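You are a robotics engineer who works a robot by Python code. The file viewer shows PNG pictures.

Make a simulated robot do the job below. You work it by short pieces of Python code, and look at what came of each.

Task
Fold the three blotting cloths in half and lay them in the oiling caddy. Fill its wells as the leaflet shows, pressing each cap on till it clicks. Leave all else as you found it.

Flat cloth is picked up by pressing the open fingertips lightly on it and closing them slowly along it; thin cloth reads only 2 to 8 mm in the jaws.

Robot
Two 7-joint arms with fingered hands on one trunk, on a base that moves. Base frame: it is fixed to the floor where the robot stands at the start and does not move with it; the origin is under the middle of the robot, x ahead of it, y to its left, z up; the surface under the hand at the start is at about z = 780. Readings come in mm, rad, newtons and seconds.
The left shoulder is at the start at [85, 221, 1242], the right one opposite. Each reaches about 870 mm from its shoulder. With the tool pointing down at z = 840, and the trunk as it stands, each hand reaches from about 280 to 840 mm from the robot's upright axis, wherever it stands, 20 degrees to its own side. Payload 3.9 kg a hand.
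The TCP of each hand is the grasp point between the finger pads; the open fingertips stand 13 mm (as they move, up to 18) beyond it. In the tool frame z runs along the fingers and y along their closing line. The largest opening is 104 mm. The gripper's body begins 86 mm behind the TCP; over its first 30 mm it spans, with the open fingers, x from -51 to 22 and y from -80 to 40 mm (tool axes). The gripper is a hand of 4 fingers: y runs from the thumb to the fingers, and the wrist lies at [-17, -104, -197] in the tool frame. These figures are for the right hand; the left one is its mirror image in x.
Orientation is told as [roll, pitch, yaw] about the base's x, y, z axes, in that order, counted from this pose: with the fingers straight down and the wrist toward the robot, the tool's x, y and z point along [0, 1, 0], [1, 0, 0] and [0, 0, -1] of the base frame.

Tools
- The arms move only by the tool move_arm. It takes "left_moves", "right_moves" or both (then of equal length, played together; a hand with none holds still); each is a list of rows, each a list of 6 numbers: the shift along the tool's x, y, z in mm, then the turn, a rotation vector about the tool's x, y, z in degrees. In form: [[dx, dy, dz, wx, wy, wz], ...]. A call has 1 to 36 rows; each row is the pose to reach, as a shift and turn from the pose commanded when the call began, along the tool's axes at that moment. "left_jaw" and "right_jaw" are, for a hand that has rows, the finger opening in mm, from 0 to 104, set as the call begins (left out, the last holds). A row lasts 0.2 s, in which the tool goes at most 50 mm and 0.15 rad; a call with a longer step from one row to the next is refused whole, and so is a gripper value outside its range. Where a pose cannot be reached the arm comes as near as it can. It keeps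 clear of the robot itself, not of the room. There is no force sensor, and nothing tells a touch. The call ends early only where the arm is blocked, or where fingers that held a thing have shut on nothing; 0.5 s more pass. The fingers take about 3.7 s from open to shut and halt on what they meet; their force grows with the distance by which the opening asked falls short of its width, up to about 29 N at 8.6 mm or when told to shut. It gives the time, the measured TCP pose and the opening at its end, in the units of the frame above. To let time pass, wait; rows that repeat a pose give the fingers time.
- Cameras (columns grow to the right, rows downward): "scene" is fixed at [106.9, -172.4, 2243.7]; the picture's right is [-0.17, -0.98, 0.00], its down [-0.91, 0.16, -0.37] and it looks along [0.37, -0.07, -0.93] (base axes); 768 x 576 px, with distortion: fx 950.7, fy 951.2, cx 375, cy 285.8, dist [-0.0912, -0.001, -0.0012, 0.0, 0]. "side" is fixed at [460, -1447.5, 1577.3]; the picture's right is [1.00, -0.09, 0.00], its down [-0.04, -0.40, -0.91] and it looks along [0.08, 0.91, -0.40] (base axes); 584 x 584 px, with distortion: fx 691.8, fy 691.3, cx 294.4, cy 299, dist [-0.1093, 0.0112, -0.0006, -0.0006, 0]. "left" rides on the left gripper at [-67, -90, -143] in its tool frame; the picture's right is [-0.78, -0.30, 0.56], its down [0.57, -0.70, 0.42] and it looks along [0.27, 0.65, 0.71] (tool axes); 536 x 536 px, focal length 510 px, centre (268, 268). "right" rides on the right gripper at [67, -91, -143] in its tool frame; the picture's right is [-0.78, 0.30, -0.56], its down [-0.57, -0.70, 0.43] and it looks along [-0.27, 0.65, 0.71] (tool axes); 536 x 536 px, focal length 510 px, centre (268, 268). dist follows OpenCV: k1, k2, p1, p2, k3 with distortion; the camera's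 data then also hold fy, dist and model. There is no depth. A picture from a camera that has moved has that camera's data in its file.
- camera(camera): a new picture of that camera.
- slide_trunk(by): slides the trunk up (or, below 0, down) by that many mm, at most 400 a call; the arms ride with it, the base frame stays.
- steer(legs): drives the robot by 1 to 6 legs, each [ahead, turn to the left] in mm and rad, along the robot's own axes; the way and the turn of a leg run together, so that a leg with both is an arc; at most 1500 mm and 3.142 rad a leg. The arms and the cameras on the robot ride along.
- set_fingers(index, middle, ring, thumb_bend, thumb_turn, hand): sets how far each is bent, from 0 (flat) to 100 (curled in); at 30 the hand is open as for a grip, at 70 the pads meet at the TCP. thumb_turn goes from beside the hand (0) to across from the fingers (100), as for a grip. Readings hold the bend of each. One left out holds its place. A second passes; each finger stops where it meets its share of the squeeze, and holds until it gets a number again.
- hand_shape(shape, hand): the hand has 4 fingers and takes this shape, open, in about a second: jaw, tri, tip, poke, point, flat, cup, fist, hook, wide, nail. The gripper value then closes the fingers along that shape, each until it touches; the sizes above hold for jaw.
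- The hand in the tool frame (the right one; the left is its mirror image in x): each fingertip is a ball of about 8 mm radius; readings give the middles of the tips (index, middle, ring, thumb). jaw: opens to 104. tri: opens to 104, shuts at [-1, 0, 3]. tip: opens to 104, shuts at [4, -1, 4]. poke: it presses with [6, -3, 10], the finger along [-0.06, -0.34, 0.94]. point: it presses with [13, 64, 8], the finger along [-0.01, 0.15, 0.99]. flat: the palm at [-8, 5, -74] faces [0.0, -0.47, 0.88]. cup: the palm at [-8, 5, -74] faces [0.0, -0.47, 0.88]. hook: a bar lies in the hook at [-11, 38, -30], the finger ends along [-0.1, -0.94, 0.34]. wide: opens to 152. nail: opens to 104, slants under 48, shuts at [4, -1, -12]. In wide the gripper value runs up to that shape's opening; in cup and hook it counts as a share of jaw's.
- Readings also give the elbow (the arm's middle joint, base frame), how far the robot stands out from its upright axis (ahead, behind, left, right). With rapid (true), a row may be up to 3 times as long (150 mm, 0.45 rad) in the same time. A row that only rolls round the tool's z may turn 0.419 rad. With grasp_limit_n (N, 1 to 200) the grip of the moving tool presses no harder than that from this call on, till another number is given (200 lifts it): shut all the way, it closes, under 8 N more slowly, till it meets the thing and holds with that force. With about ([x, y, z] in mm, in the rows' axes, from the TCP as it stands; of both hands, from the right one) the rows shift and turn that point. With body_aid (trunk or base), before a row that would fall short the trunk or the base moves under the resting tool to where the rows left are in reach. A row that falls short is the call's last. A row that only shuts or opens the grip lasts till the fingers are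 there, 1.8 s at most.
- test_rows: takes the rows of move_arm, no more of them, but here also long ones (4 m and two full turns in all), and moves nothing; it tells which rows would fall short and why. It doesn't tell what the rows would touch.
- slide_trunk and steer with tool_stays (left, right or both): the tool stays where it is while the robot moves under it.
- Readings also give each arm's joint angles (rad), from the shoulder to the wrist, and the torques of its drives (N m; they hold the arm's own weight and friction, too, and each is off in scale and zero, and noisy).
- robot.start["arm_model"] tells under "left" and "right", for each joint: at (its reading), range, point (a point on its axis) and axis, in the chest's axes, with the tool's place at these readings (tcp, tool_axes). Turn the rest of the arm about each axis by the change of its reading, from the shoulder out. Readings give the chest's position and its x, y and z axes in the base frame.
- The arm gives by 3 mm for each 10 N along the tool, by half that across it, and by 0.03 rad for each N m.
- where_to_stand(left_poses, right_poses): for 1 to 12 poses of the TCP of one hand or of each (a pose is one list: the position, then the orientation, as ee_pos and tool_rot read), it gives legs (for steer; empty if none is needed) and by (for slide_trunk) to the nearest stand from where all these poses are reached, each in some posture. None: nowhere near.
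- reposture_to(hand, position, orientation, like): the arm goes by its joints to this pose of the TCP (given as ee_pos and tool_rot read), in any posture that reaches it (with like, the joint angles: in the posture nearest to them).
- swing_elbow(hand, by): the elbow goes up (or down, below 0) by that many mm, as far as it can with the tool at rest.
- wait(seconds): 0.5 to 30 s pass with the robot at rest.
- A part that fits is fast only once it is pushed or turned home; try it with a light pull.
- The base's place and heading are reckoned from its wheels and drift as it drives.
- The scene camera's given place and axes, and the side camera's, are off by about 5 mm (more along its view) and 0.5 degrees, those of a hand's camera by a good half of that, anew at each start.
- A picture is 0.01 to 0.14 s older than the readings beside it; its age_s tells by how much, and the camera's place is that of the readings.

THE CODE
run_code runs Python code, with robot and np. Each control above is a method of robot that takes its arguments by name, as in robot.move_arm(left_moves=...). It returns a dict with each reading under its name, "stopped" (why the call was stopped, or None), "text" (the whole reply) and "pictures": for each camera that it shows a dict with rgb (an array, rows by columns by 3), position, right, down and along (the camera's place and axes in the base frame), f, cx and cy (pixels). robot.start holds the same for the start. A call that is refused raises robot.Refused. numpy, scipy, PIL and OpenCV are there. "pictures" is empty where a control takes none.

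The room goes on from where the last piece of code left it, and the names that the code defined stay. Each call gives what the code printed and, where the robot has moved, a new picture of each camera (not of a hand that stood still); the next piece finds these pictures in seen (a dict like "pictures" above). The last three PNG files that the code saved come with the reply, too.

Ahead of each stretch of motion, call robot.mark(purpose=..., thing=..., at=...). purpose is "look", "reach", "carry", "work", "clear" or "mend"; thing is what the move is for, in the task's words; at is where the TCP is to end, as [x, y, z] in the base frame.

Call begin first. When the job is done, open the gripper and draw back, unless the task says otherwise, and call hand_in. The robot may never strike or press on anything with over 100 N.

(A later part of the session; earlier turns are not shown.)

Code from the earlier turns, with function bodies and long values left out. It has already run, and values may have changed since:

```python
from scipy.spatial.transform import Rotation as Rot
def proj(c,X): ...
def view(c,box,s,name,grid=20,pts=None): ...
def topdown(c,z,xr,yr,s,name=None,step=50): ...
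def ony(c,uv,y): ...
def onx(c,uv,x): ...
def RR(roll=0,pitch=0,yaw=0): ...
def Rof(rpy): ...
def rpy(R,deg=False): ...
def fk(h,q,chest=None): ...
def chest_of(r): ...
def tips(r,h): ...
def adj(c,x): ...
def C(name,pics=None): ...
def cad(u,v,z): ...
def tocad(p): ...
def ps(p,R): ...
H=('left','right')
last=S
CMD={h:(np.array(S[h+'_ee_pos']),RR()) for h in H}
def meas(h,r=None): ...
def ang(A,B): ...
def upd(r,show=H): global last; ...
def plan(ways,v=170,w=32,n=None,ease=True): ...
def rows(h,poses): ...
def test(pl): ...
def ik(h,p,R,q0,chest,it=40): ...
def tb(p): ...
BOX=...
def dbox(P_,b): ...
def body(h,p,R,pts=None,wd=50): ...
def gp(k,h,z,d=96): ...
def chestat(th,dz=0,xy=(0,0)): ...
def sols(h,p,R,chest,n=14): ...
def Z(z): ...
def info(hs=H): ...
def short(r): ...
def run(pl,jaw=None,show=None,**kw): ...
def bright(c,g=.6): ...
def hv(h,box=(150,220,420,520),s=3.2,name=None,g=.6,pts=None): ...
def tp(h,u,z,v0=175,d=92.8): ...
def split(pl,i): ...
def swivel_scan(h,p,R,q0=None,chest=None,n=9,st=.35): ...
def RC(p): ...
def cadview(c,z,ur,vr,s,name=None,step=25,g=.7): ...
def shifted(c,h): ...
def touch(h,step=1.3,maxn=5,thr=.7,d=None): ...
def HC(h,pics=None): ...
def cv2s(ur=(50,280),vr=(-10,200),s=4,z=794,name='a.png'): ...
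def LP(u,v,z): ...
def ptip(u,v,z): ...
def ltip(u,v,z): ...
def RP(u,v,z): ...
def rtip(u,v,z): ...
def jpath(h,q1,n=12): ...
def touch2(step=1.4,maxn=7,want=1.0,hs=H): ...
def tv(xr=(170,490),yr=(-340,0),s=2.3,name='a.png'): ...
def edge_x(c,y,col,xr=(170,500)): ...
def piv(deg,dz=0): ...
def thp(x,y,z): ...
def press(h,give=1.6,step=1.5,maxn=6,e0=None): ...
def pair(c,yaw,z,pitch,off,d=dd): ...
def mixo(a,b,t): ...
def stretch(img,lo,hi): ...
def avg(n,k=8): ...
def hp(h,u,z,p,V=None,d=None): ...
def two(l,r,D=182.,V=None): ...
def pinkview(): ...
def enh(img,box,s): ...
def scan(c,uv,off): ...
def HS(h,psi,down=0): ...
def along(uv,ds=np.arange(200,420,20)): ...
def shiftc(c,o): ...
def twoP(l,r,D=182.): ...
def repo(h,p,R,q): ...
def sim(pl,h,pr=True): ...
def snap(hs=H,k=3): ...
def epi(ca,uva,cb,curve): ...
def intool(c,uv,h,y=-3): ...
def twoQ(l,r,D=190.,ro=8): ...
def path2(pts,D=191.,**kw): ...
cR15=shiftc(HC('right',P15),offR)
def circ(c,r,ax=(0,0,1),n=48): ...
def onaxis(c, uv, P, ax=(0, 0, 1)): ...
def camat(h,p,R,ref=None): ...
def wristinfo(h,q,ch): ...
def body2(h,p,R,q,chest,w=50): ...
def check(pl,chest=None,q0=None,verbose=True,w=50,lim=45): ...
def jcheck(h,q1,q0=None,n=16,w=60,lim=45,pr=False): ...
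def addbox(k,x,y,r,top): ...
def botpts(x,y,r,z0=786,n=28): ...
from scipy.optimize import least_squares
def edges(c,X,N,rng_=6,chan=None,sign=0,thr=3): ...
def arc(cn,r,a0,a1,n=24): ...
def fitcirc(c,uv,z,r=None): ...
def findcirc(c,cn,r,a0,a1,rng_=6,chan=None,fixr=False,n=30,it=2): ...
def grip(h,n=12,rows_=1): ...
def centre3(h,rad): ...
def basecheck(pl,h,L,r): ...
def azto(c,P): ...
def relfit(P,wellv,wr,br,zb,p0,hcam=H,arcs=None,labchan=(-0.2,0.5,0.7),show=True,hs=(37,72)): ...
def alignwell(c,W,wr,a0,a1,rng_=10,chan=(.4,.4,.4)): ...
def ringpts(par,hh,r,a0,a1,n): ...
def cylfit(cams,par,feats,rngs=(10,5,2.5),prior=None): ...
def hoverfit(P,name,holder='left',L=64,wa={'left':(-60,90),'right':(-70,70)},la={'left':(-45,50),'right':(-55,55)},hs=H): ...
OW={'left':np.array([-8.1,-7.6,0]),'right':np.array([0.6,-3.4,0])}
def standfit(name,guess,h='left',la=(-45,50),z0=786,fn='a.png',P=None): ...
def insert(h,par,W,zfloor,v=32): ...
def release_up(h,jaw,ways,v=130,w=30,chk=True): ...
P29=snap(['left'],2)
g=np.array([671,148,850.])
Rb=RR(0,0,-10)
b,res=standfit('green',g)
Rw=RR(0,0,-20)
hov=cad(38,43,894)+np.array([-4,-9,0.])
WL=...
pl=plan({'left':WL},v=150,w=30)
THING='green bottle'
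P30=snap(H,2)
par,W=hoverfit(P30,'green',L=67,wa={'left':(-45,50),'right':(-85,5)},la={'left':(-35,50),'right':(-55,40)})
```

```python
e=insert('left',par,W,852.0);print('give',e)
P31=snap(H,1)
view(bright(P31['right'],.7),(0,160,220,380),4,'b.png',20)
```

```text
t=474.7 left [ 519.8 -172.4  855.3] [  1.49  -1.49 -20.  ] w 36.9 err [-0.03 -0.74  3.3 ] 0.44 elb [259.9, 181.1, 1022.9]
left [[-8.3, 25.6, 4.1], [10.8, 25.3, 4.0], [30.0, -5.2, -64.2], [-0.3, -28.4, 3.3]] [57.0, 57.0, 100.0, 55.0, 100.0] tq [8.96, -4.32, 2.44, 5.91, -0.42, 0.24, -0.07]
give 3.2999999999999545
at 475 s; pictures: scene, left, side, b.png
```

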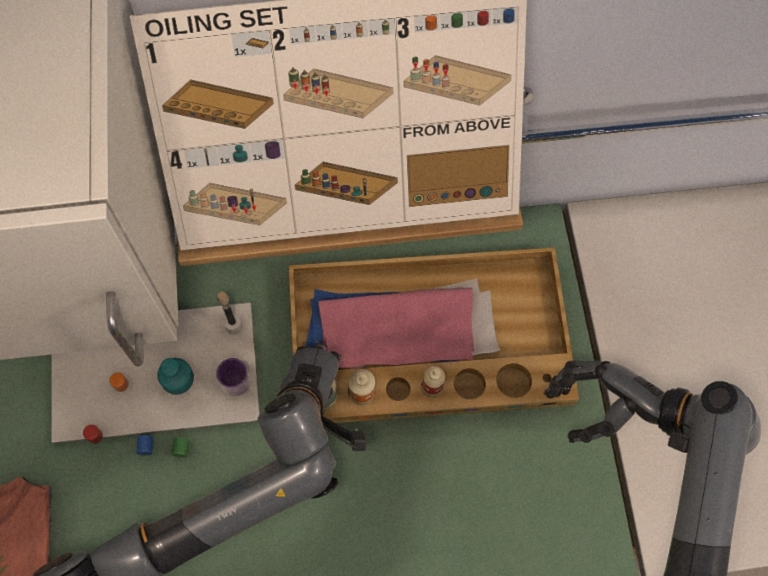

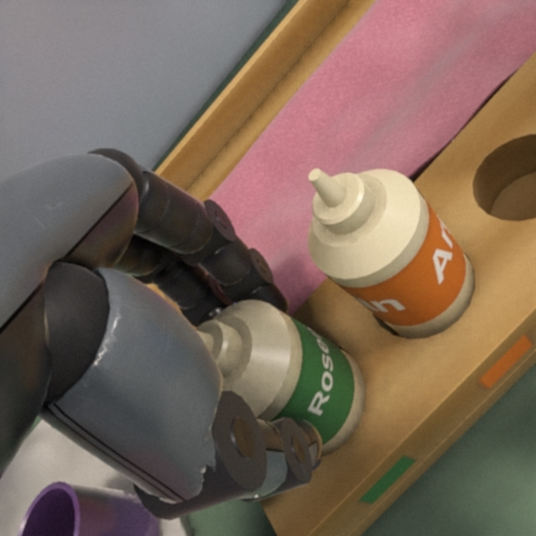

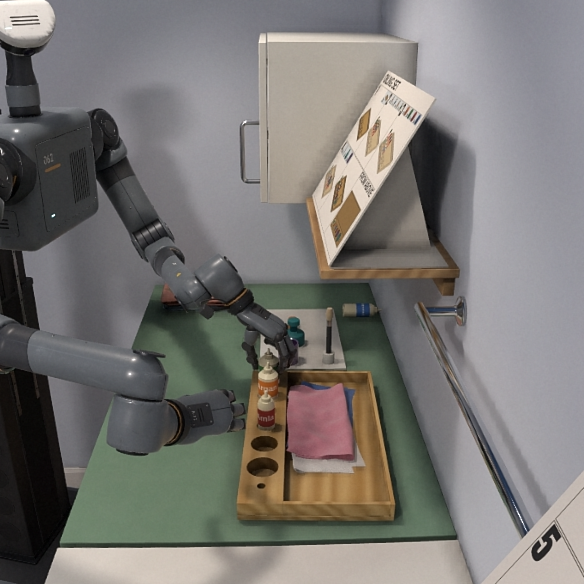

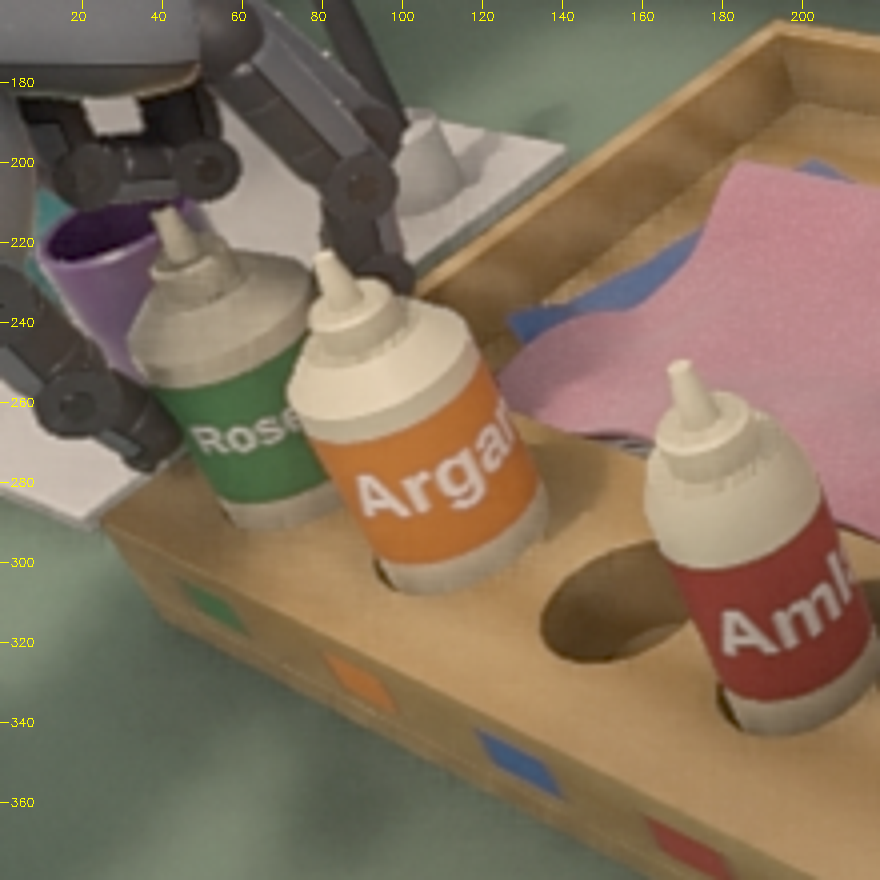

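```python
def rotcam(c,Q,o):
    c=dict(c);c['position']=Q@(np.array(c['position'])-o)
    for k in('right','down','along'): c[k]=Q@np.array(c[k])
    return c
def frame_of(ax):
    ax=np.array(ax,float)/np.linalg.norm(ax);v=np.cross(ax,[0,0,1.]);s=np.linalg.norm(v)
    return Rot.from_rotvec(v/s*np.arctan2(s,ax[2])).as_matrix() if s>1e-9 else np.eye(3)
def cylpts(b,ax,r,prof=None):
    ax=np.array(ax,float)/np.linalg.norm(ax);prof=prof or [(3,r),(37,r),(72,r),(80,r),(97,8)]
    return np.vstack([circ(np.array(b)+ax*hh,rr,ax,28) for hh,rr in prof]+[np.array(b)[None]+ax*106])
offB=np.array([-4.5,-9.3,0])
cL29=shiftc(HC('left',P29),offB);sdB=C('side',{'side':avg('side',6)})
b0=np.array([738,207,798.]);a0=np.array([np.cos(np.radians(-3)),np.sin(np.radians(-3)),0])
view(bright(cL29,.7),(190,320,290,440),8,'a.png',10,proj(cL29,cylpts(b0,a0,18)))
view(bright(sdB,.7),(335,292,390,328),16,'b.png',10,proj(sdB,cylpts(b0,a0,18)))
view(bright(cR15,.7),(330,40,390,110),13,'c.png',10,proj(cR15,cylpts(b0,a0,18)))
```

```text
at 475 s; pictures: a.png, b.png, c.png
```

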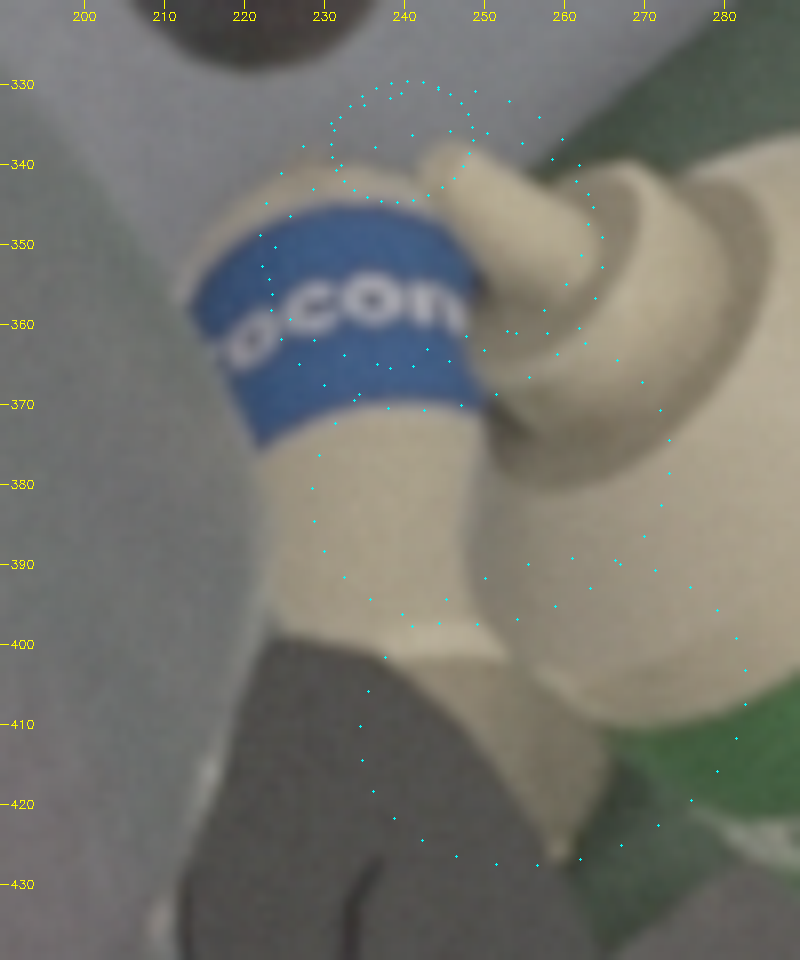

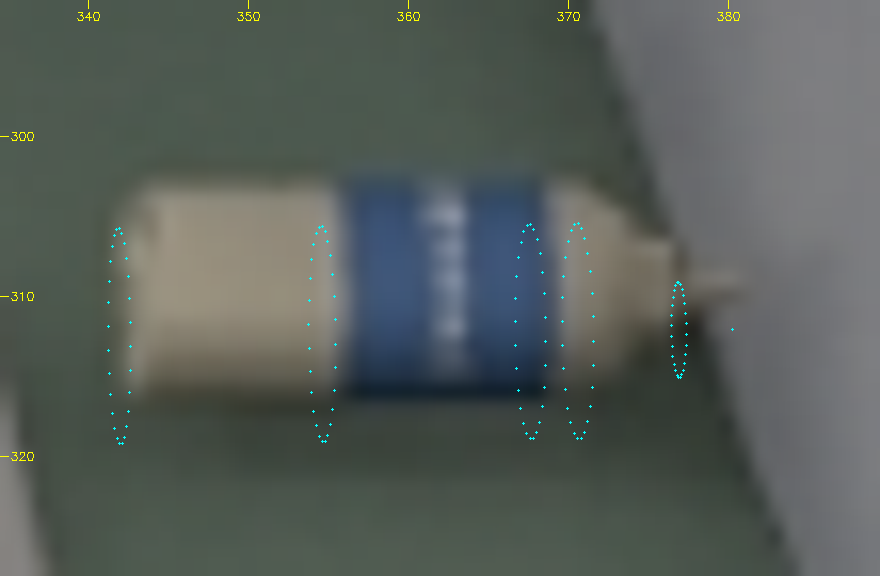

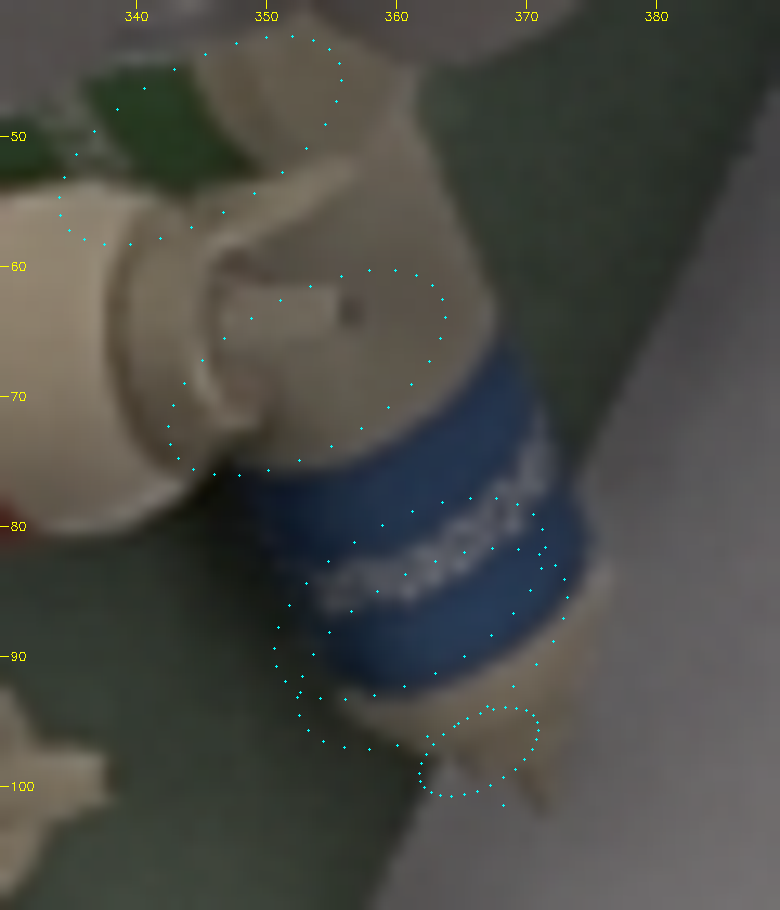

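```python
b0=np.array([743,221,798.]);azb=-3;a0=np.array([np.cos(np.radians(azb)),np.sin(np.radians(azb)),0])
view(bright(cL29,.7),(190,320,290,440),8,'a.png',10,proj(cL29,cylpts(b0,a0,18)))
view(bright(sdB,.7),(335,292,390,328),16,'b.png',10,proj(sdB,cylpts(b0,a0,18)))
w=cad(38,43,0);addbox('w_gr',w[0],w[1],20,880);addbox('wn_gr',w[0],w[1],5,897)
gB=b0+a0*23+offB+Z(1)
for dn in(55,62):
    print('down',dn);swivel_scan('left',gB,HS('left',azb,dn),q0=[0.3,0.3,-0.4,1.2,-1.0,-1.0,1.8],n=3)
```

```text
down 55
-2 [ 319.  218. 1061.] [0.5, 0.4, -0.5, 0.8, -0.3, -1.2, 2.6] 0.1 {'table': 49, 'teal': 53}
-1 [ 311.  196. 1053.] [0.5, 0.3, -0.3, 0.8, -0.5, -1.1, 2.5] 0.1 {'table': 49, 'teal': 53}
0 [ 306.  173. 1050.] [0.5, 0.2, -0.0, 0.7, -0.7, -1.0, 2.5] 0.1 {'table': 49, 'teal': 53}
1 [ 303.  151. 1051.] [0.5, 0.1, 0.2, 0.7, -0.9, -1.0, 2.4] 0.1 {'table': 49, 'teal': 53}
2 [ 304.  130. 1055.] [0.6, -0.0, 0.5, 0.7, -1.2, -0.9, 2.4] 0.1 {'table': 49, 'teal': 53}
down 62
-2 [ 333.  205. 1071.] [0.6, 0.4, -0.5, 0.7, -0.2, -1.2, 2.5] 0.1 {'table': 57}
-1 [ 326.  184. 1065.] [0.6, 0.3, -0.2, 0.7, -0.5, -1.2, 2.4] 0.1 {'table': 57}
0 [ 323.  163. 1064.] [0.6, 0.2, 0.0, 0.7, -0.7, -1.1, 2.3] 0.1 {'table': 57}
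1 [ 322.  144. 1066.] [0.6, 0.1, 0.3, 0.6, -0.9, -1.1, 2.3] 0.1 {'table': 57}
2 [ 323.  127. 1071.] [0.7, 0.0, 0.5, 0.6, -1.1, -1.0, 2.2] 0.1 {'table': 57}
at 475 s; pictures: a.png, b.png
```

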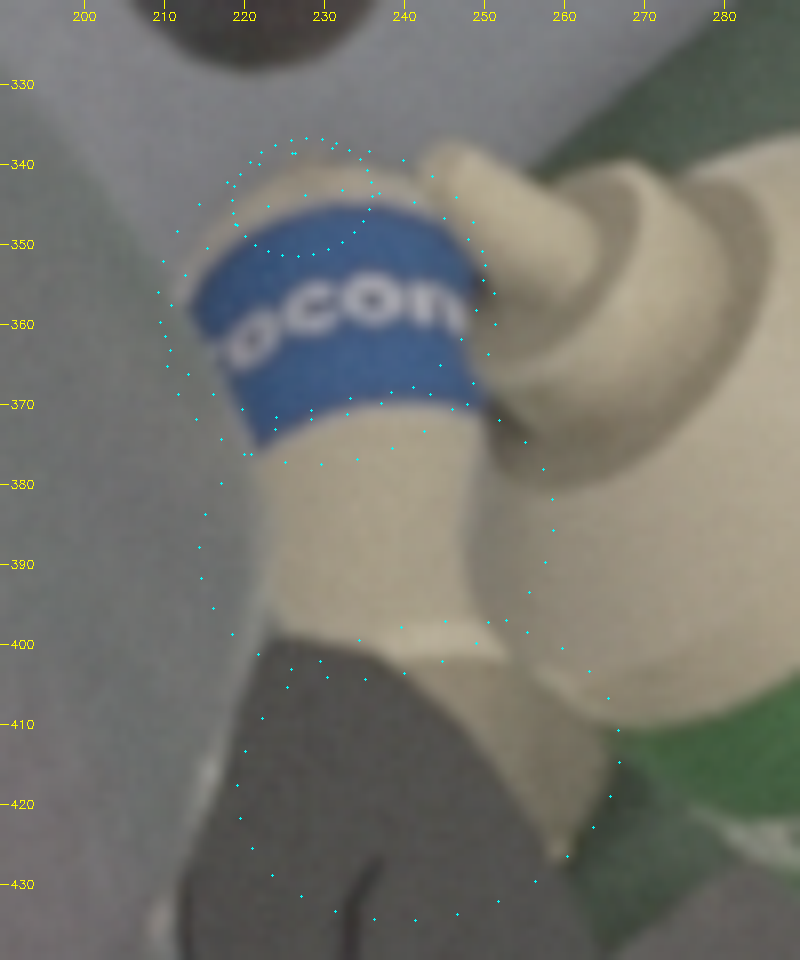

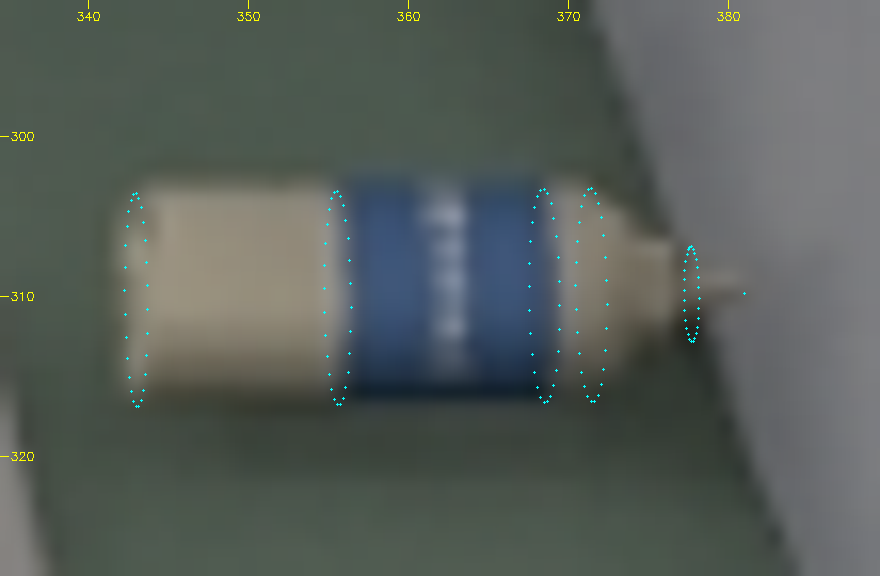

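```python
p0,Rw=CMD['left']
robot.mark(purpose='clear',thing='green bottle',at=[float(x) for x in p0+[4,25,94]])
r=release_up('left',62,[(p0+[0,0,62],Rw),(p0+[4,25,94],RR(0,-7,-20))])
print(last['left_joint angles'],last['left_elbow'])
print(b0,a0,offB,gB)
```

```text
left N 9 ikerr 0.2 jm 0.6 q [0.33, 0.28, -0.82, 1.87, -0.16, -1.38, 0.92] elb [ 261.  208. 1024.] ezmax 1028 {'caddy': (25, 0, 11), 'w_or': (16, 0, 9), 'wn_or': (34, 0, 9), 'w_gr': (-3, 0, 15), 'wn_gr': (9, 0, 15)}
arm-arm (250, 0)
t=477.0 left [ 523.9 -147.   945.3] [  0.23  -6.99 -19.88] w 61.7 err [ 0.07 -0.34 -0.7 ] 0.27 elb [262.1, 209.1, 1023.9]
[0.333, 0.283, -0.822, 1.876, -0.166, -1.388, 0.922] [262.1, 209.1, 1023.9]
[743. 221. 798.] [ 1.   -0.05  0.  ] [-4.5 -9.3  0. ] [761.47 210.5  799.  ]
at 477 s; pictures: scene, left, side
```

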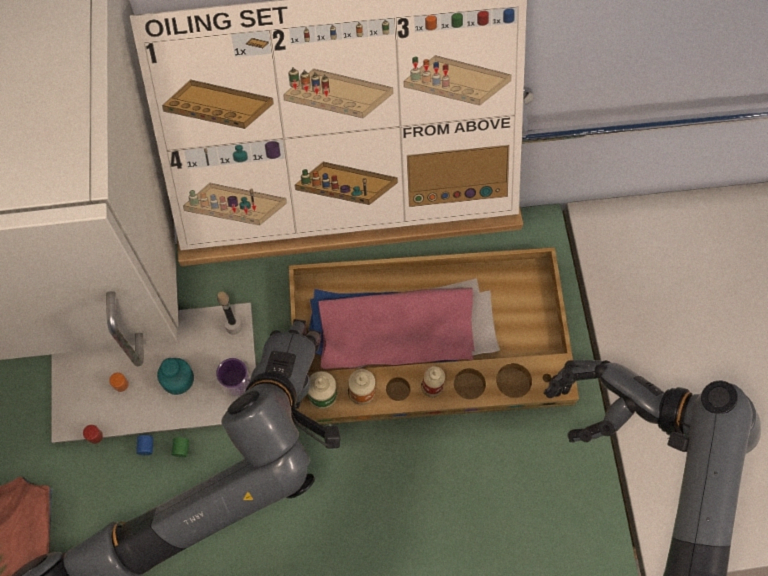

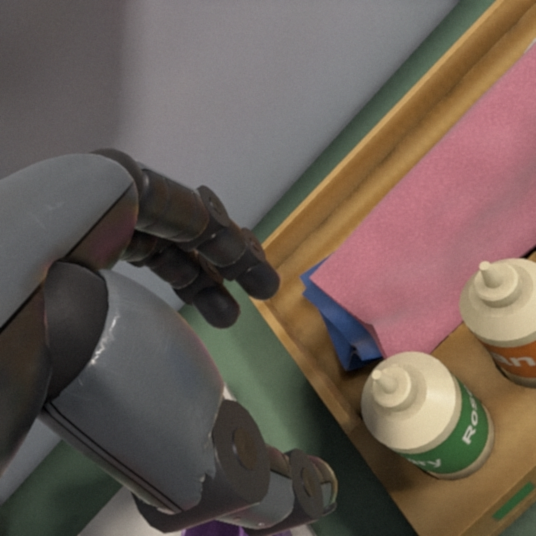

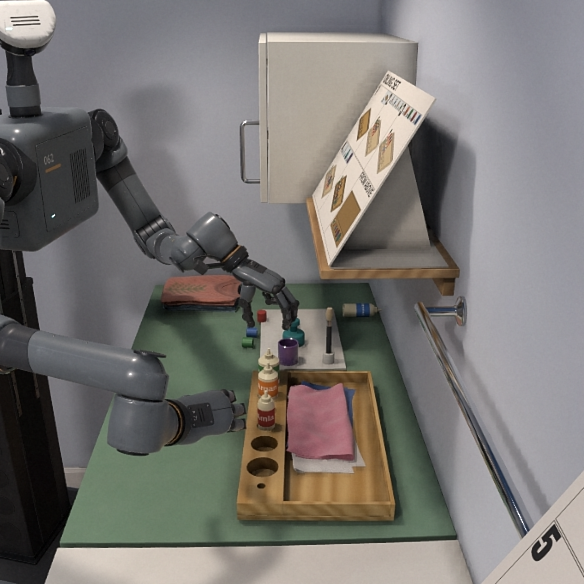

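```python
RB=HS('left',-3,55)
print(rpy(RB,True))
pre=gB-RB[:,2]*70
print(pre)
p0,R0c=CMD['left']
from scipy.spatial.transform import Slerp
def mixR(A,B,s): return Slerp([0,1],Rot.from_matrix([A,B]))(s).as_matrix()
print(np.degrees(Rot.from_matrix(RB@R0c.T).as_rotvec()))
ways=[(np.array([560,0,945.]),mixR(R0c,RB,.4)),(np.array([650,160,905.]),mixR(R0c,RB,.85)),(pre,RB)]
pl=plan({'left':ways},v=170,w=32)
check(pl,w=58)
q=sim(pl,'left')
```

```text
[-35.   0.  87.]
[721.37 212.6  856.34]
[-37.81 -15.68 100.98]
left N 20 ikerr 0.3 jm 0.52 q [0.29, 0.21, -0.11, 1.22, -0.61, -1.29, 2.31] elb [ 258.  207. 1022.] ezmax 1022 {}
arm-arm (305, 0)
[ 525. -140.  946.] [ -1.  -8. -18.] [0.31, 0.29, -0.81, 1.89, -0.18, -1.39, 0.94] [ 258.  213. 1022.] 0.0
[ 527. -126.  946.] [ -2.  -8. -14.] [0.27, 0.3, -0.8, 1.92, -0.23, -1.39, 1.0] [ 248.  220. 1019.] 0.0
[ 530. -104.  946.] [ -4. -10.  -8.] [0.22, 0.31, -0.78, 1.94, -0.29, -1.39, 1.07] [ 235.  230. 1015.] 0.0
[535. -84. 946.] [ -6. -11.  -2.] [0.17, 0.32, -0.75, 1.97, -0.35, -1.39, 1.15] [ 223.  238. 1012.] 0.0
[540. -63. 946.] [ -8. -12.   4.] [0.13, 0.33, -0.72, 1.98, -0.41, -1.39, 1.22] [ 211.  244. 1010.] 0.0
[546. -42. 945.] [-10. -12.  11.] [0.09, 0.33, -0.69, 1.99, -0.45, -1.39, 1.29] [ 201.  249. 1008.] 0.0
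[553. -21. 945.] [-13. -13.  17.] [0.05, 0.32, -0.65, 1.99, -0.49, -1.39, 1.37] [ 191.  252. 1007.] 0.0
[560.  -1. 945.] [-15. -13.  23.] [0.02, 0.32, -0.61, 1.99, -0.53, -1.4, 1.44] [ 183.  254. 1006.] 0.0
[567.  20. 944.] [-18. -13.  29.] [-0.0, 0.31, -0.57, 1.98, -0.56, -1.4, 1.51] [ 176.  254. 1005.] 0.0
[576.  41. 942.] [-20. -12.  36.] [-0.02, 0.3, -0.53, 1.97, -0.59, -1.4, 1.58] [ 171.  254. 1004.] 0.1
[586.  62. 938.] [-22. -12.  42.] [-0.03, 0.28, -0.49, 1.94, -0.61, -1.4, 1.65] [ 168.  252. 1003.] 0.1
[596.  83. 933.] [-24. -11.  48.] [-0.03, 0.27, -0.44, 1.9, -0.62, -1.4, 1.73] [ 167.  249. 1002.] 0.1
[608. 103. 927.] [-26. -10.  54.] [-0.02, 0.25, -0.39, 1.86, -0.63, -1.4, 1.8] [ 169.  245. 1002.] 0.1
[621. 123. 920.] [-28.  -8.  60.] [-0.0, 0.23, -0.34, 1.8, -0.64, -1.39, 1.88] [ 174.  240. 1002.] 0.1
[636. 143. 913.] [-30.  -7.  66.] [0.02, 0.22, -0.29, 1.74, -0.64, -1.39, 1.95] [ 182.  234. 1002.] 0.1
[651. 161. 904.] [-32.  -5.  72.] [0.06, 0.21, -0.24, 1.66, -0.64, -1.39, 2.03] [ 193.  228. 1003.] 0.1
[671. 179. 892.] [-33.  -3.  77.] [0.12, 0.2, -0.19, 1.55, -0.63, -1.37, 2.11] [ 209.  222. 1006.] 0.1
[695. 196. 875.] [-34.  -2.  82.] [0.19, 0.2, -0.15, 1.4, -0.62, -1.34, 2.2] [ 231.  215. 1012.] 0.1
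[713. 207. 863.] [-35.  -1.  85.] [0.26, 0.21, -0.13, 1.28, -0.61, -1.31, 2.27] [ 248.  210. 1018.] 0.1
[721. 213. 856.] [-35.   0.  87.] [0.29, 0.21, -0.12, 1.22, -0.61, -1.29, 2.31] [ 258.  207. 1022.] 0.0
at 477 s; pictures: none, as the robot has not moved
```

```python
robot.mark(purpose='reach',thing='blue bottle',at=[float(x) for x in gB])
r=run(pl,jaw=60)
P40=snap(('left',))
c=HC('left',P40)
view(bright(c,.7),(0,0,536,536),2,'a.png',40,proj(c,cylpts(b0+offB,a0,18)))
info(['left'])
```

```text
t=481.4 left [721.8 212.8 856.5] [-35.01   0.    86.92] w 59.5 err [0.43 0.2  0.16] 0.08 elb [258.0, 207.2, 1023.0]
left [[-9.7, 38.7, 3.5], [10.9, 38.8, 3.7], [29.5, -7.8, -54.2], [0.7, -38.8, 3.1]] [47.0, 47.0, 95.0, 47.0, 99.0] tq [12.5, 3.5, 1.55, 8.2, -1.41, 0.11, -0.14]
at 481 s; pictures: scene, left, side, a.png
```

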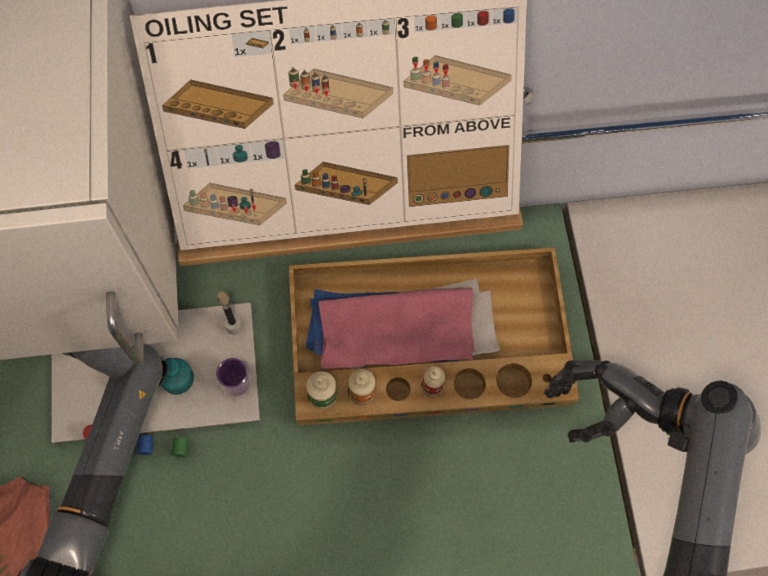

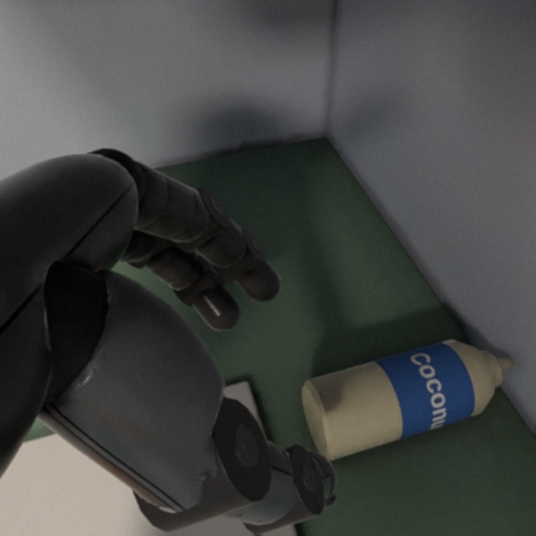

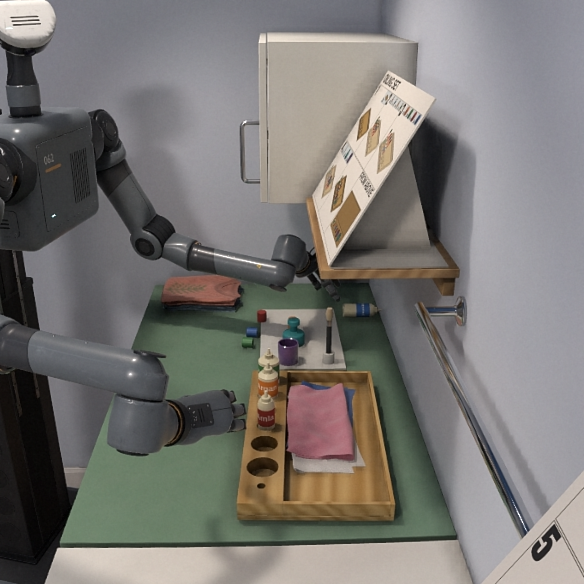

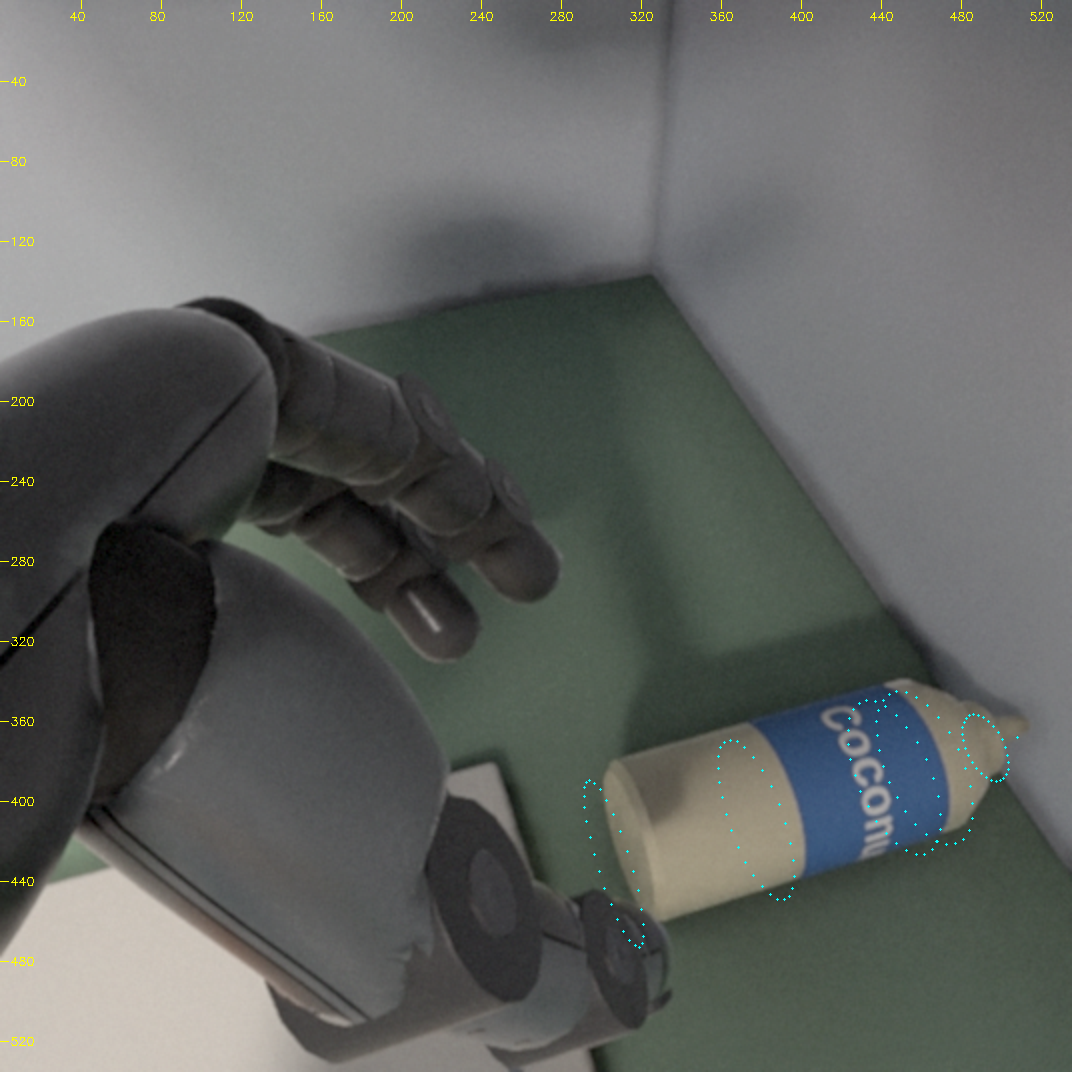

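```python
def sil(c,b,ax,r,hs):
    ax=np.array(ax,float)/np.linalg.norm(ax);o=np.array(c['position'])-b;o=o-ax*(o@ax);d=np.linalg.norm(o);e1=o/d;e2=np.cross(ax,e1)
    ca=r/d;sa=np.sqrt(1-ca*ca)
    return [np.array([b+ax*h+r*(ca*e1+sg*sa*e2) for h in hs]) for sg in(1,-1)],e1,e2
def lyfit(c,b,az,z,r=18,fitz=False):
    x=np.array([b[0],b[1],az,z],float)
    def geo(x):
        ax=np.array([np.cos(x[2]),np.sin(x[2]),0]);bb=np.array([x[0],x[1],x[3]])
        S,e1,e2=sil(c,bb,ax,r,np.linspace(14,70,16));S2,_,_=sil(c,bb,ax,r+1,np.linspace(14,70,16))
        t=np.radians(np.linspace(-55,55,16));ring=lambda h:bb+ax*h+r*(np.outer(np.cos(t),e1)+np.outer(np.sin(t),e2))
        return [(S[0],S2[0],None),(S[1],S2[1],None),(ring(37),ring(38),(-1,-.3,.3)),(ring(72),ring(73),(1,.3,-.3))]
    for rg in(14,5,2.5):
        obs=[]
        for X,N,chn in geo(x):
            E=edges(c,X,N,rg,chn);uv=proj(c,X);t=np.gradient(uv,axis=0);t/=np.linalg.norm(t,axis=1)[:,None];obs.append((E[:,:2],np.c_[t[:,1],-t[:,0]]))
        f=lambda x:np.r_[np.concatenate([((proj(c,g[0])-E)*n).sum(1) for g,(E,n) in zip(geo(x),obs)]),(x[3]-z)*(.1 if fitz else 30)]
        x=least_squares(f,x,loss='cauchy',f_scale=max(.5,rg/5),x_scale=[1,1,.02,1]).x
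    return x,np.median(np.abs(f(x)[:-1].reshape(4,-1)),1).round(2),np.vstack([o[0] for o in obs])
for fz in(False,True):
    x,res,E=lyfit(c,b0+offB+[4,3,0],np.radians(-3),798,fitz=fz);print(x.round(2),np.degrees(x[2]),res)
x,res,E=lyfit(c,b0+offB+[4,3,0],np.radians(-3),798)
aB=np.array([np.cos(x[2]),np.sin(x[2]),0]);bB=np.array([x[0],x[1],x[3]])
view(bright(c,.7),(280,300,536,500),4,'a.png',20,np.vstack([E,proj(c,cylpts(bB,aB,18))]))
```

```text
[743.15 214.96  -0.06 798.  ] -3.46017705382011 [0.18 0.26 0.21 0.04]
[743.52 215.18  -0.06 797.29] -3.4248186269000866 [0.21 0.27 0.05 0.05]
at 481 s; pictures: a.png
```

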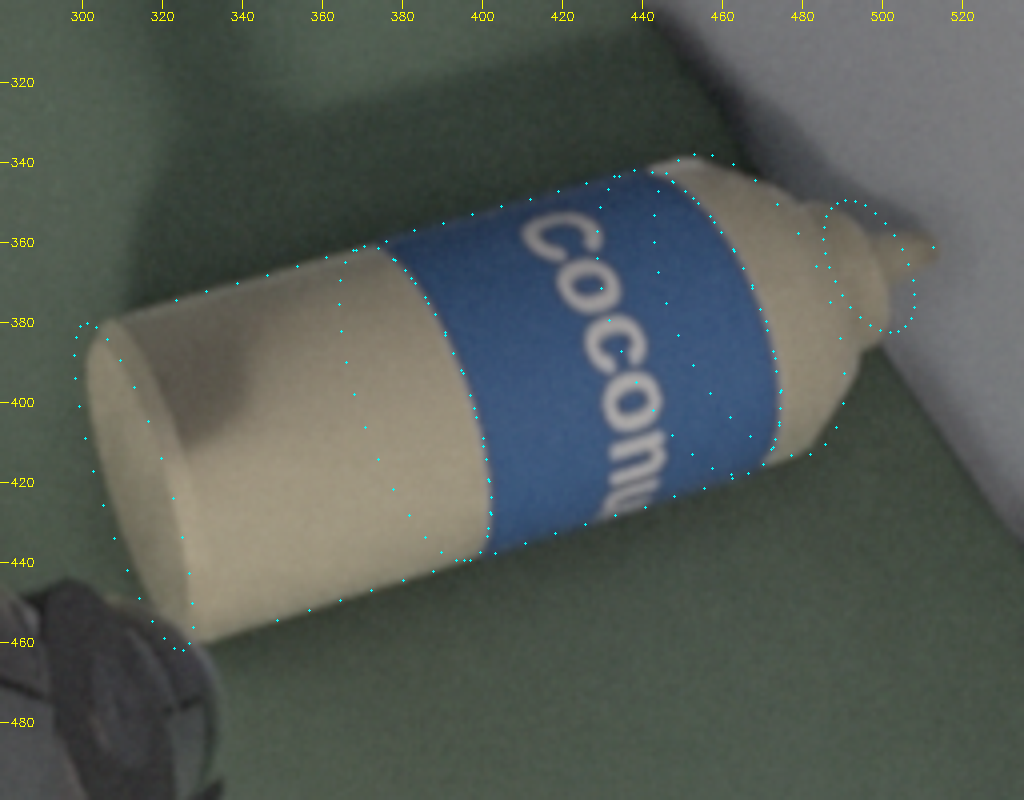

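```python
RB=HS('left',-3.45,55);gB=bB+aB*22+Z(3)
robot.mark(purpose='reach',thing='blue bottle',at=[float(x) for x in gB])
pl=plan({'left':[(gB-RB[:,2]*25,RB),(gB,RB)]},v=80,w=20)
check(pl,w=60)
run(pl)
r=grip('left',14)
print(tips(last,'left'))
```

```text
left N 7 ikerr 0.3 jm 0.51 q [0.49, 0.23, -0.16, 0.75, -0.61, -1.07, 2.49] elb [ 310.  187. 1052.] ezmax 1052 {'table': (3, 6, 10), 'teal': (19, 6, 18)}
arm-arm (328, 2)
t=483.1 left [765.3 213.2 800.9] [-35.01  -0.23  86.8 ] w 59.5 err [ 0.19 -0.43 -0.1 ] 0.34 elb [309.9, 186.0, 1051.9]
t=485.2 left [765.2 213.4 801. ] [-35.01  -0.11  86.69] w 28.5 err [ 0.09 -0.23  0.  ] 0.18 elb [309.9, 186.0, 1051.9]
left [[-8.8, 21.5, 3.6], [10.9, 21.4, 3.7], [30.2, -7.1, -59.6], [0.6, -25.0, 2.7]] [60.0, 59.0, 99.0, 59.0, 100.0] tq [14.26, 4.85, 1.52, 7.54, -1.17, -0.04, -0.1]
[[775.7  234.32 803.14]
 [759.64 235.18 791.76]
 [705.96 209.65 832.48]
 [764.81 188.39 798.39]]
at 485 s; pictures: scene, left, side
```

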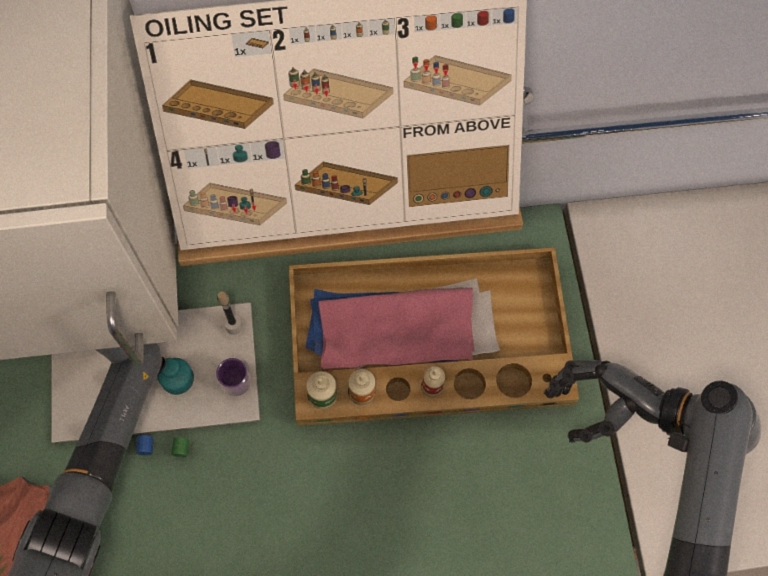

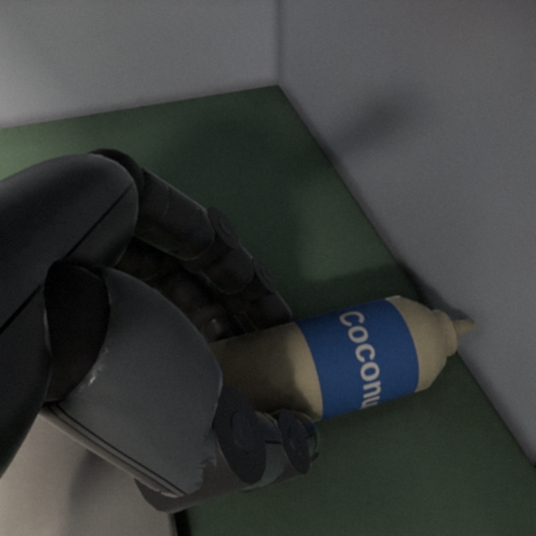

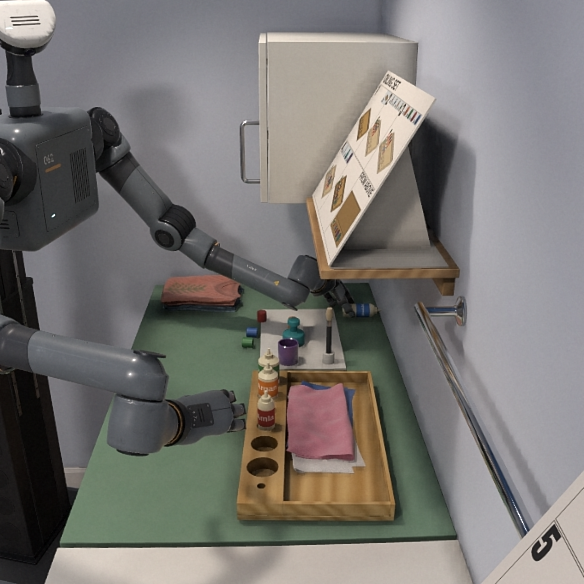

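```python
def bfit(cams,b,ax,r=18,chn=(-1,-.3,.3),hs=(40,70),rgs=(10,5,2.5),usesil=True,la=55):
    """general bottle fit: b base, ax axis; cams dict"""
    ax0=np.array(ax,float)/np.linalg.norm(ax);u=np.cross(ax0,[.3,.5,.81]);u/=np.linalg.norm(u);w=np.cross(ax0,u)
    x=np.r_[b,0,0];x0=x.copy();chn=np.array(chn)
    def AX(x): a=ax0+u*x[3]+w*x[4];return a/np.linalg.norm(a)
    def geo(x):
        a=AX(x);bb=x[:3];out=[]
        for nm,c in cams.items():
            S,e1,e2=sil(c,bb,a,r,np.linspace(*hs,16));S2,_,_=sil(c,bb,a,r+1,np.linspace(*hs,16))
            t=np.radians(np.linspace(-la,la,16));ring=lambda h:bb+a*h+r*(np.outer(np.cos(t),e1)+np.outer(np.sin(t),e2))
            if usesil: out+=[(c,S[0],S2[0],None),(c,S[1],S2[1],None)]
            out+=[(c,ring(37),ring(38),chn),(c,ring(72),ring(73),-chn)]
        return out
    for rg in rgs:
        obs=[]
        for c,X,N,cn in geo(x):
            E=edges(c,X,N,rg,cn);uv=proj(c,X);t=np.gradient(uv,axis=0);t/=np.linalg.norm(t,axis=1)[:,None];obs.append((E[:,:2],np.c_[t[:,1],-t[:,0]]))
        f=lambda x:np.r_[np.concatenate([((proj(g[0],g[1])-E)*n).sum(1) for g,(E,n) in zip(geo(x),obs)]),(x-x0)/[10,10,10,.2,.2]]
        x=least_squares(f,x,loss='cauchy',f_scale=max(.5,rg/5),x_scale=[1,1,1,.02,.02]).x
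    k=len(obs)//len(cams)
    return x[:3],AX(x),np.median(np.abs(f(x)[:-5].reshape(-1,16)),1).round(2),{nm:np.vstack([o[0] for o in obs[i*k:(i+1)*k]]) for i,nm in enumerate(cams)}
c=HC('left',seen)
b,a,res,E=bfit({'left':c},bB,aB)
p,R=meas('left');bT=R.T@(b-p);aT=R.T@a
print(b,a,res,bT,aT)
view(bright(c,.7),(200,250,500,480),3.5,'a.png',20,np.vstack([E['left'],proj(c,cylpts(b,a,18))]))
Wb=cad(38,160.9,816.5);print(Wb)
for pos,psi,dn in[((380,-230,960),-85,20),((420,-230,960),-80,20),((420,-200,950),-75,25),((400,-210,940),-80,20)]:
    RL=HS('left',psi,dn);pL=np.array(pos,float)
    a=RL@aT;b=pL+RL@bT
    zR=-a;yR=RL[:,1]-zR*(zR@RL[:,1]);yR/=np.linalg.norm(yR);RRh=np.column_stack([np.cross(yR,zR),yR,zR]);pRh=b+a*66
    p0,R0c=CMD['left']
    wl=[(p0+[-14,0,25],R0c),(np.array([640,160,905.]),mixR(R0c,RL,.1)),(np.array([500,-10,950.]),mixR(R0c,RL,.5)),(pL,RL)]
    pl=plan({'left':wl,'right':[(pRh+a*75,RRh)]},v=170,w=32)
    print(pos,psi,dn,pRh.round(),rpy(RRh,True).round())
    check(pl,w=36)
```

```text
[743.3  213.71 795.88] [ 1.   -0.06  0.  ] [0.16 0.16 0.04 0.04] [20.86 -0.96 -8.36] [-0.82 -0.01  0.57]
[ 513.74 -279.39  816.5 ]
Traceback (most recent call last):
  File "code249", line 34, in <module>
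    pl=plan({'left':wl,'right':[(pRh+a*75,RRh)]},v=170,w=32)
  File "code9", line 23, in plan
    T=[max(max(np.linalg.norm(W[h][i+1][0]-W[h][i][0])/v,np.degrees(ang(W[h][i][1],W[h][i+1][1]))/w) for h in hs)+1e-3 for i in range(m-1)]
       ~~~^^^^^^^^^^^^^^^^^^^^^^^^^^^^^^^^^^^^^^^^^^^^^^^^^^^^^^^^^^^^^^^^^^^^^^^^^^^^^^^^^^^^^^^^^^^^^^^^^^^^^^^
  File "code9", line 23, in <genexpr>
    T=[max(max(np.linalg.norm(W[h][i+1][0]-W[h][i][0])/v,np.degrees(ang(W[h][i][1],W[h][i+1][1]))/w) for h in hs)+1e-3 for i in range(m-1)]
                              ~~~~^^^^^
IndexError: list index out of range
at 485 s; pictures: a.png
```

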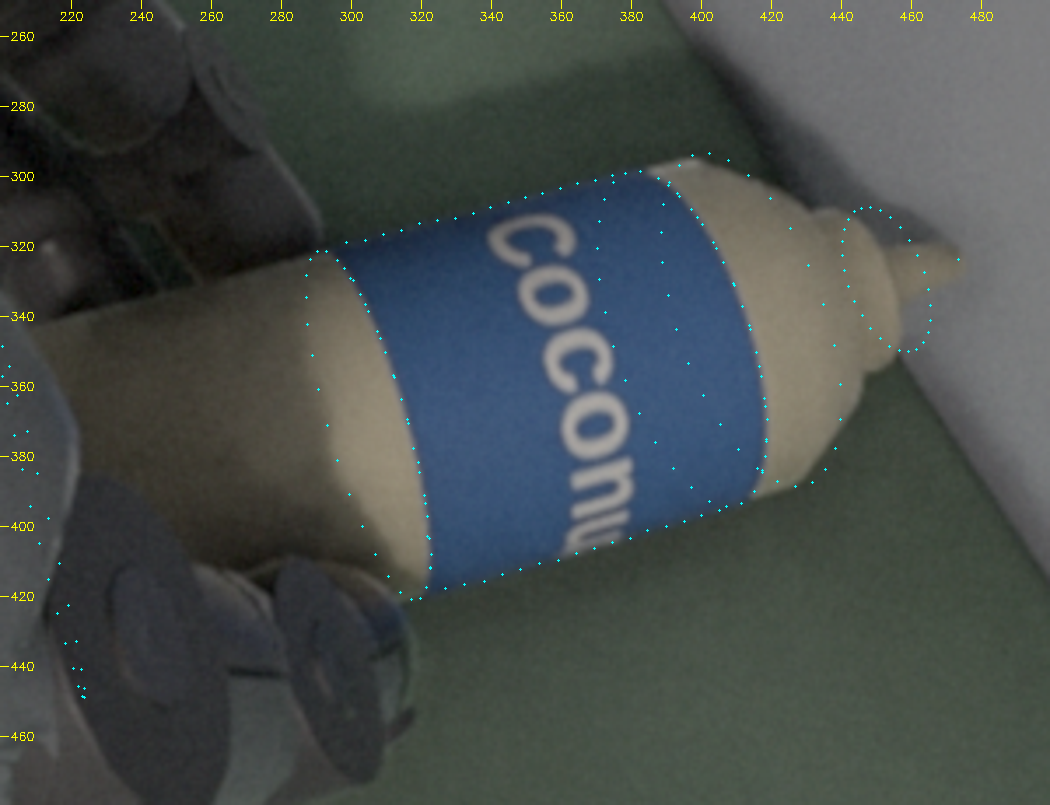

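```python
def merge(pa,pb,late=True):
    out={**pa,**pb};N=max(len(v) for v in out.values())
    for h,v in out.items():
        k=N-len(v);out[h]=([CMD[h]]*k+v) if (late is True or late==h) else (v+[v[-1]]*k)
    return out
for pos,psi,dn in[((380,-230,960),-85,20),((420,-230,960),-80,20),((420,-200,950),-75,25),((400,-210,940),-80,20)]:
    RL=HS('left',psi,dn);pL=np.array(pos,float)
    a=RL@aT;b=pL+RL@bT
    zR=-a;yR=RL[:,1]-zR*(zR@RL[:,1]);yR/=np.linalg.norm(yR);RRh=np.column_stack([np.cross(yR,zR),yR,zR]);pRh=b+a*66
    p0,R0c=CMD['left']
    wl=[(p0+[-14,0,25],R0c),(np.array([640,160,905.]),mixR(R0c,RL,.1)),(np.array([500,-10,950.]),mixR(R0c,RL,.5)),(pL,RL)]
    pl=merge(plan({'left':wl},v=170,w=32),plan({'right':[(pRh+a*75,RRh)]},v=120,w=25))
    print(pos,psi,dn,pRh.round(),rpy(RRh,True).round())
    check(pl,w=36)
```

```text
(380, -230, 960) -85 20 [ 382. -269.  981.] [55. -0.  5.]
left N 22 ikerr 0.2 jm 0.39 q [-0.27, 0.2, -0.9, 1.87, -0.96, -0.4, 2.29] elb [  79.  243. 1004.] ezmax 1046 {'table': (13, 0, 10), 'teal': (28, 0, 18)}
right N 22 ikerr 0.2 jm 0.49 q [-0.05, 1.08, -0.06, 2.02, 1.96, -0.97, 0.13] elb [ -54. -482. 1146.] ezmax 1146 {}
arm-arm (87, 21)
(420, -230, 960) -80 20 [ 425. -269.  981.] [55. -0. 10.]
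left N 21 ikerr 0.2 jm 0.41 q [-0.19, 0.17, -0.86, 1.8, -0.99, -0.46, 2.38] elb [101. 230. 999.] ezmax 1046 {'table': (13, 0, 10), 'teal': (28, 0, 18)}
right N 21 ikerr 0.2 jm 0.56 q [0.2, 0.98, -0.19, 1.82, 1.93, -1.09, 0.09] elb [  10. -480. 1130.] ezmax 1135 {}
arm-arm (87, 20)
(420, -200, 950) -75 25 [ 429. -240.  968.] [60. -0. 15.]
left N 20 ikerr 0.2 jm 0.42 q [-0.22, 0.22, -0.89, 1.87, -0.98, -0.61, 2.35] elb [  95.  246. 1002.] ezmax 1046 {'table': (13, 0, 10), 'teal': (28, 0, 18)}
right N 20 ikerr 0.2 jm 0.56 q [0.28, 0.87, -0.26, 1.69, 1.97, -1.17, 0.02] elb [  40. -465. 1111.] ezmax 1135 {}
arm-arm (87, 19)
(400, -210, 940) -80 20 [ 405. -249.  961.] [55. -0. 10.]
left N 21 ikerr 0.1 jm 0.41 q [-0.29, 0.2, -0.83, 1.8, -1.15, -0.38, 2.51] elb [  75.  245. 1005.] ezmax 1046 {'table': (13, 0, 10), 'teal': (28, 0, 18)}
right N 21 ikerr 0.2 jm 0.56 q [0.12, 0.98, -0.2, 1.9, 1.91, -1.03, 0.09] elb [ -10. -476. 1124.] ezmax 1135 {}
arm-arm (87, 20)
at 485 s; pictures: none, as the robot has not moved
```

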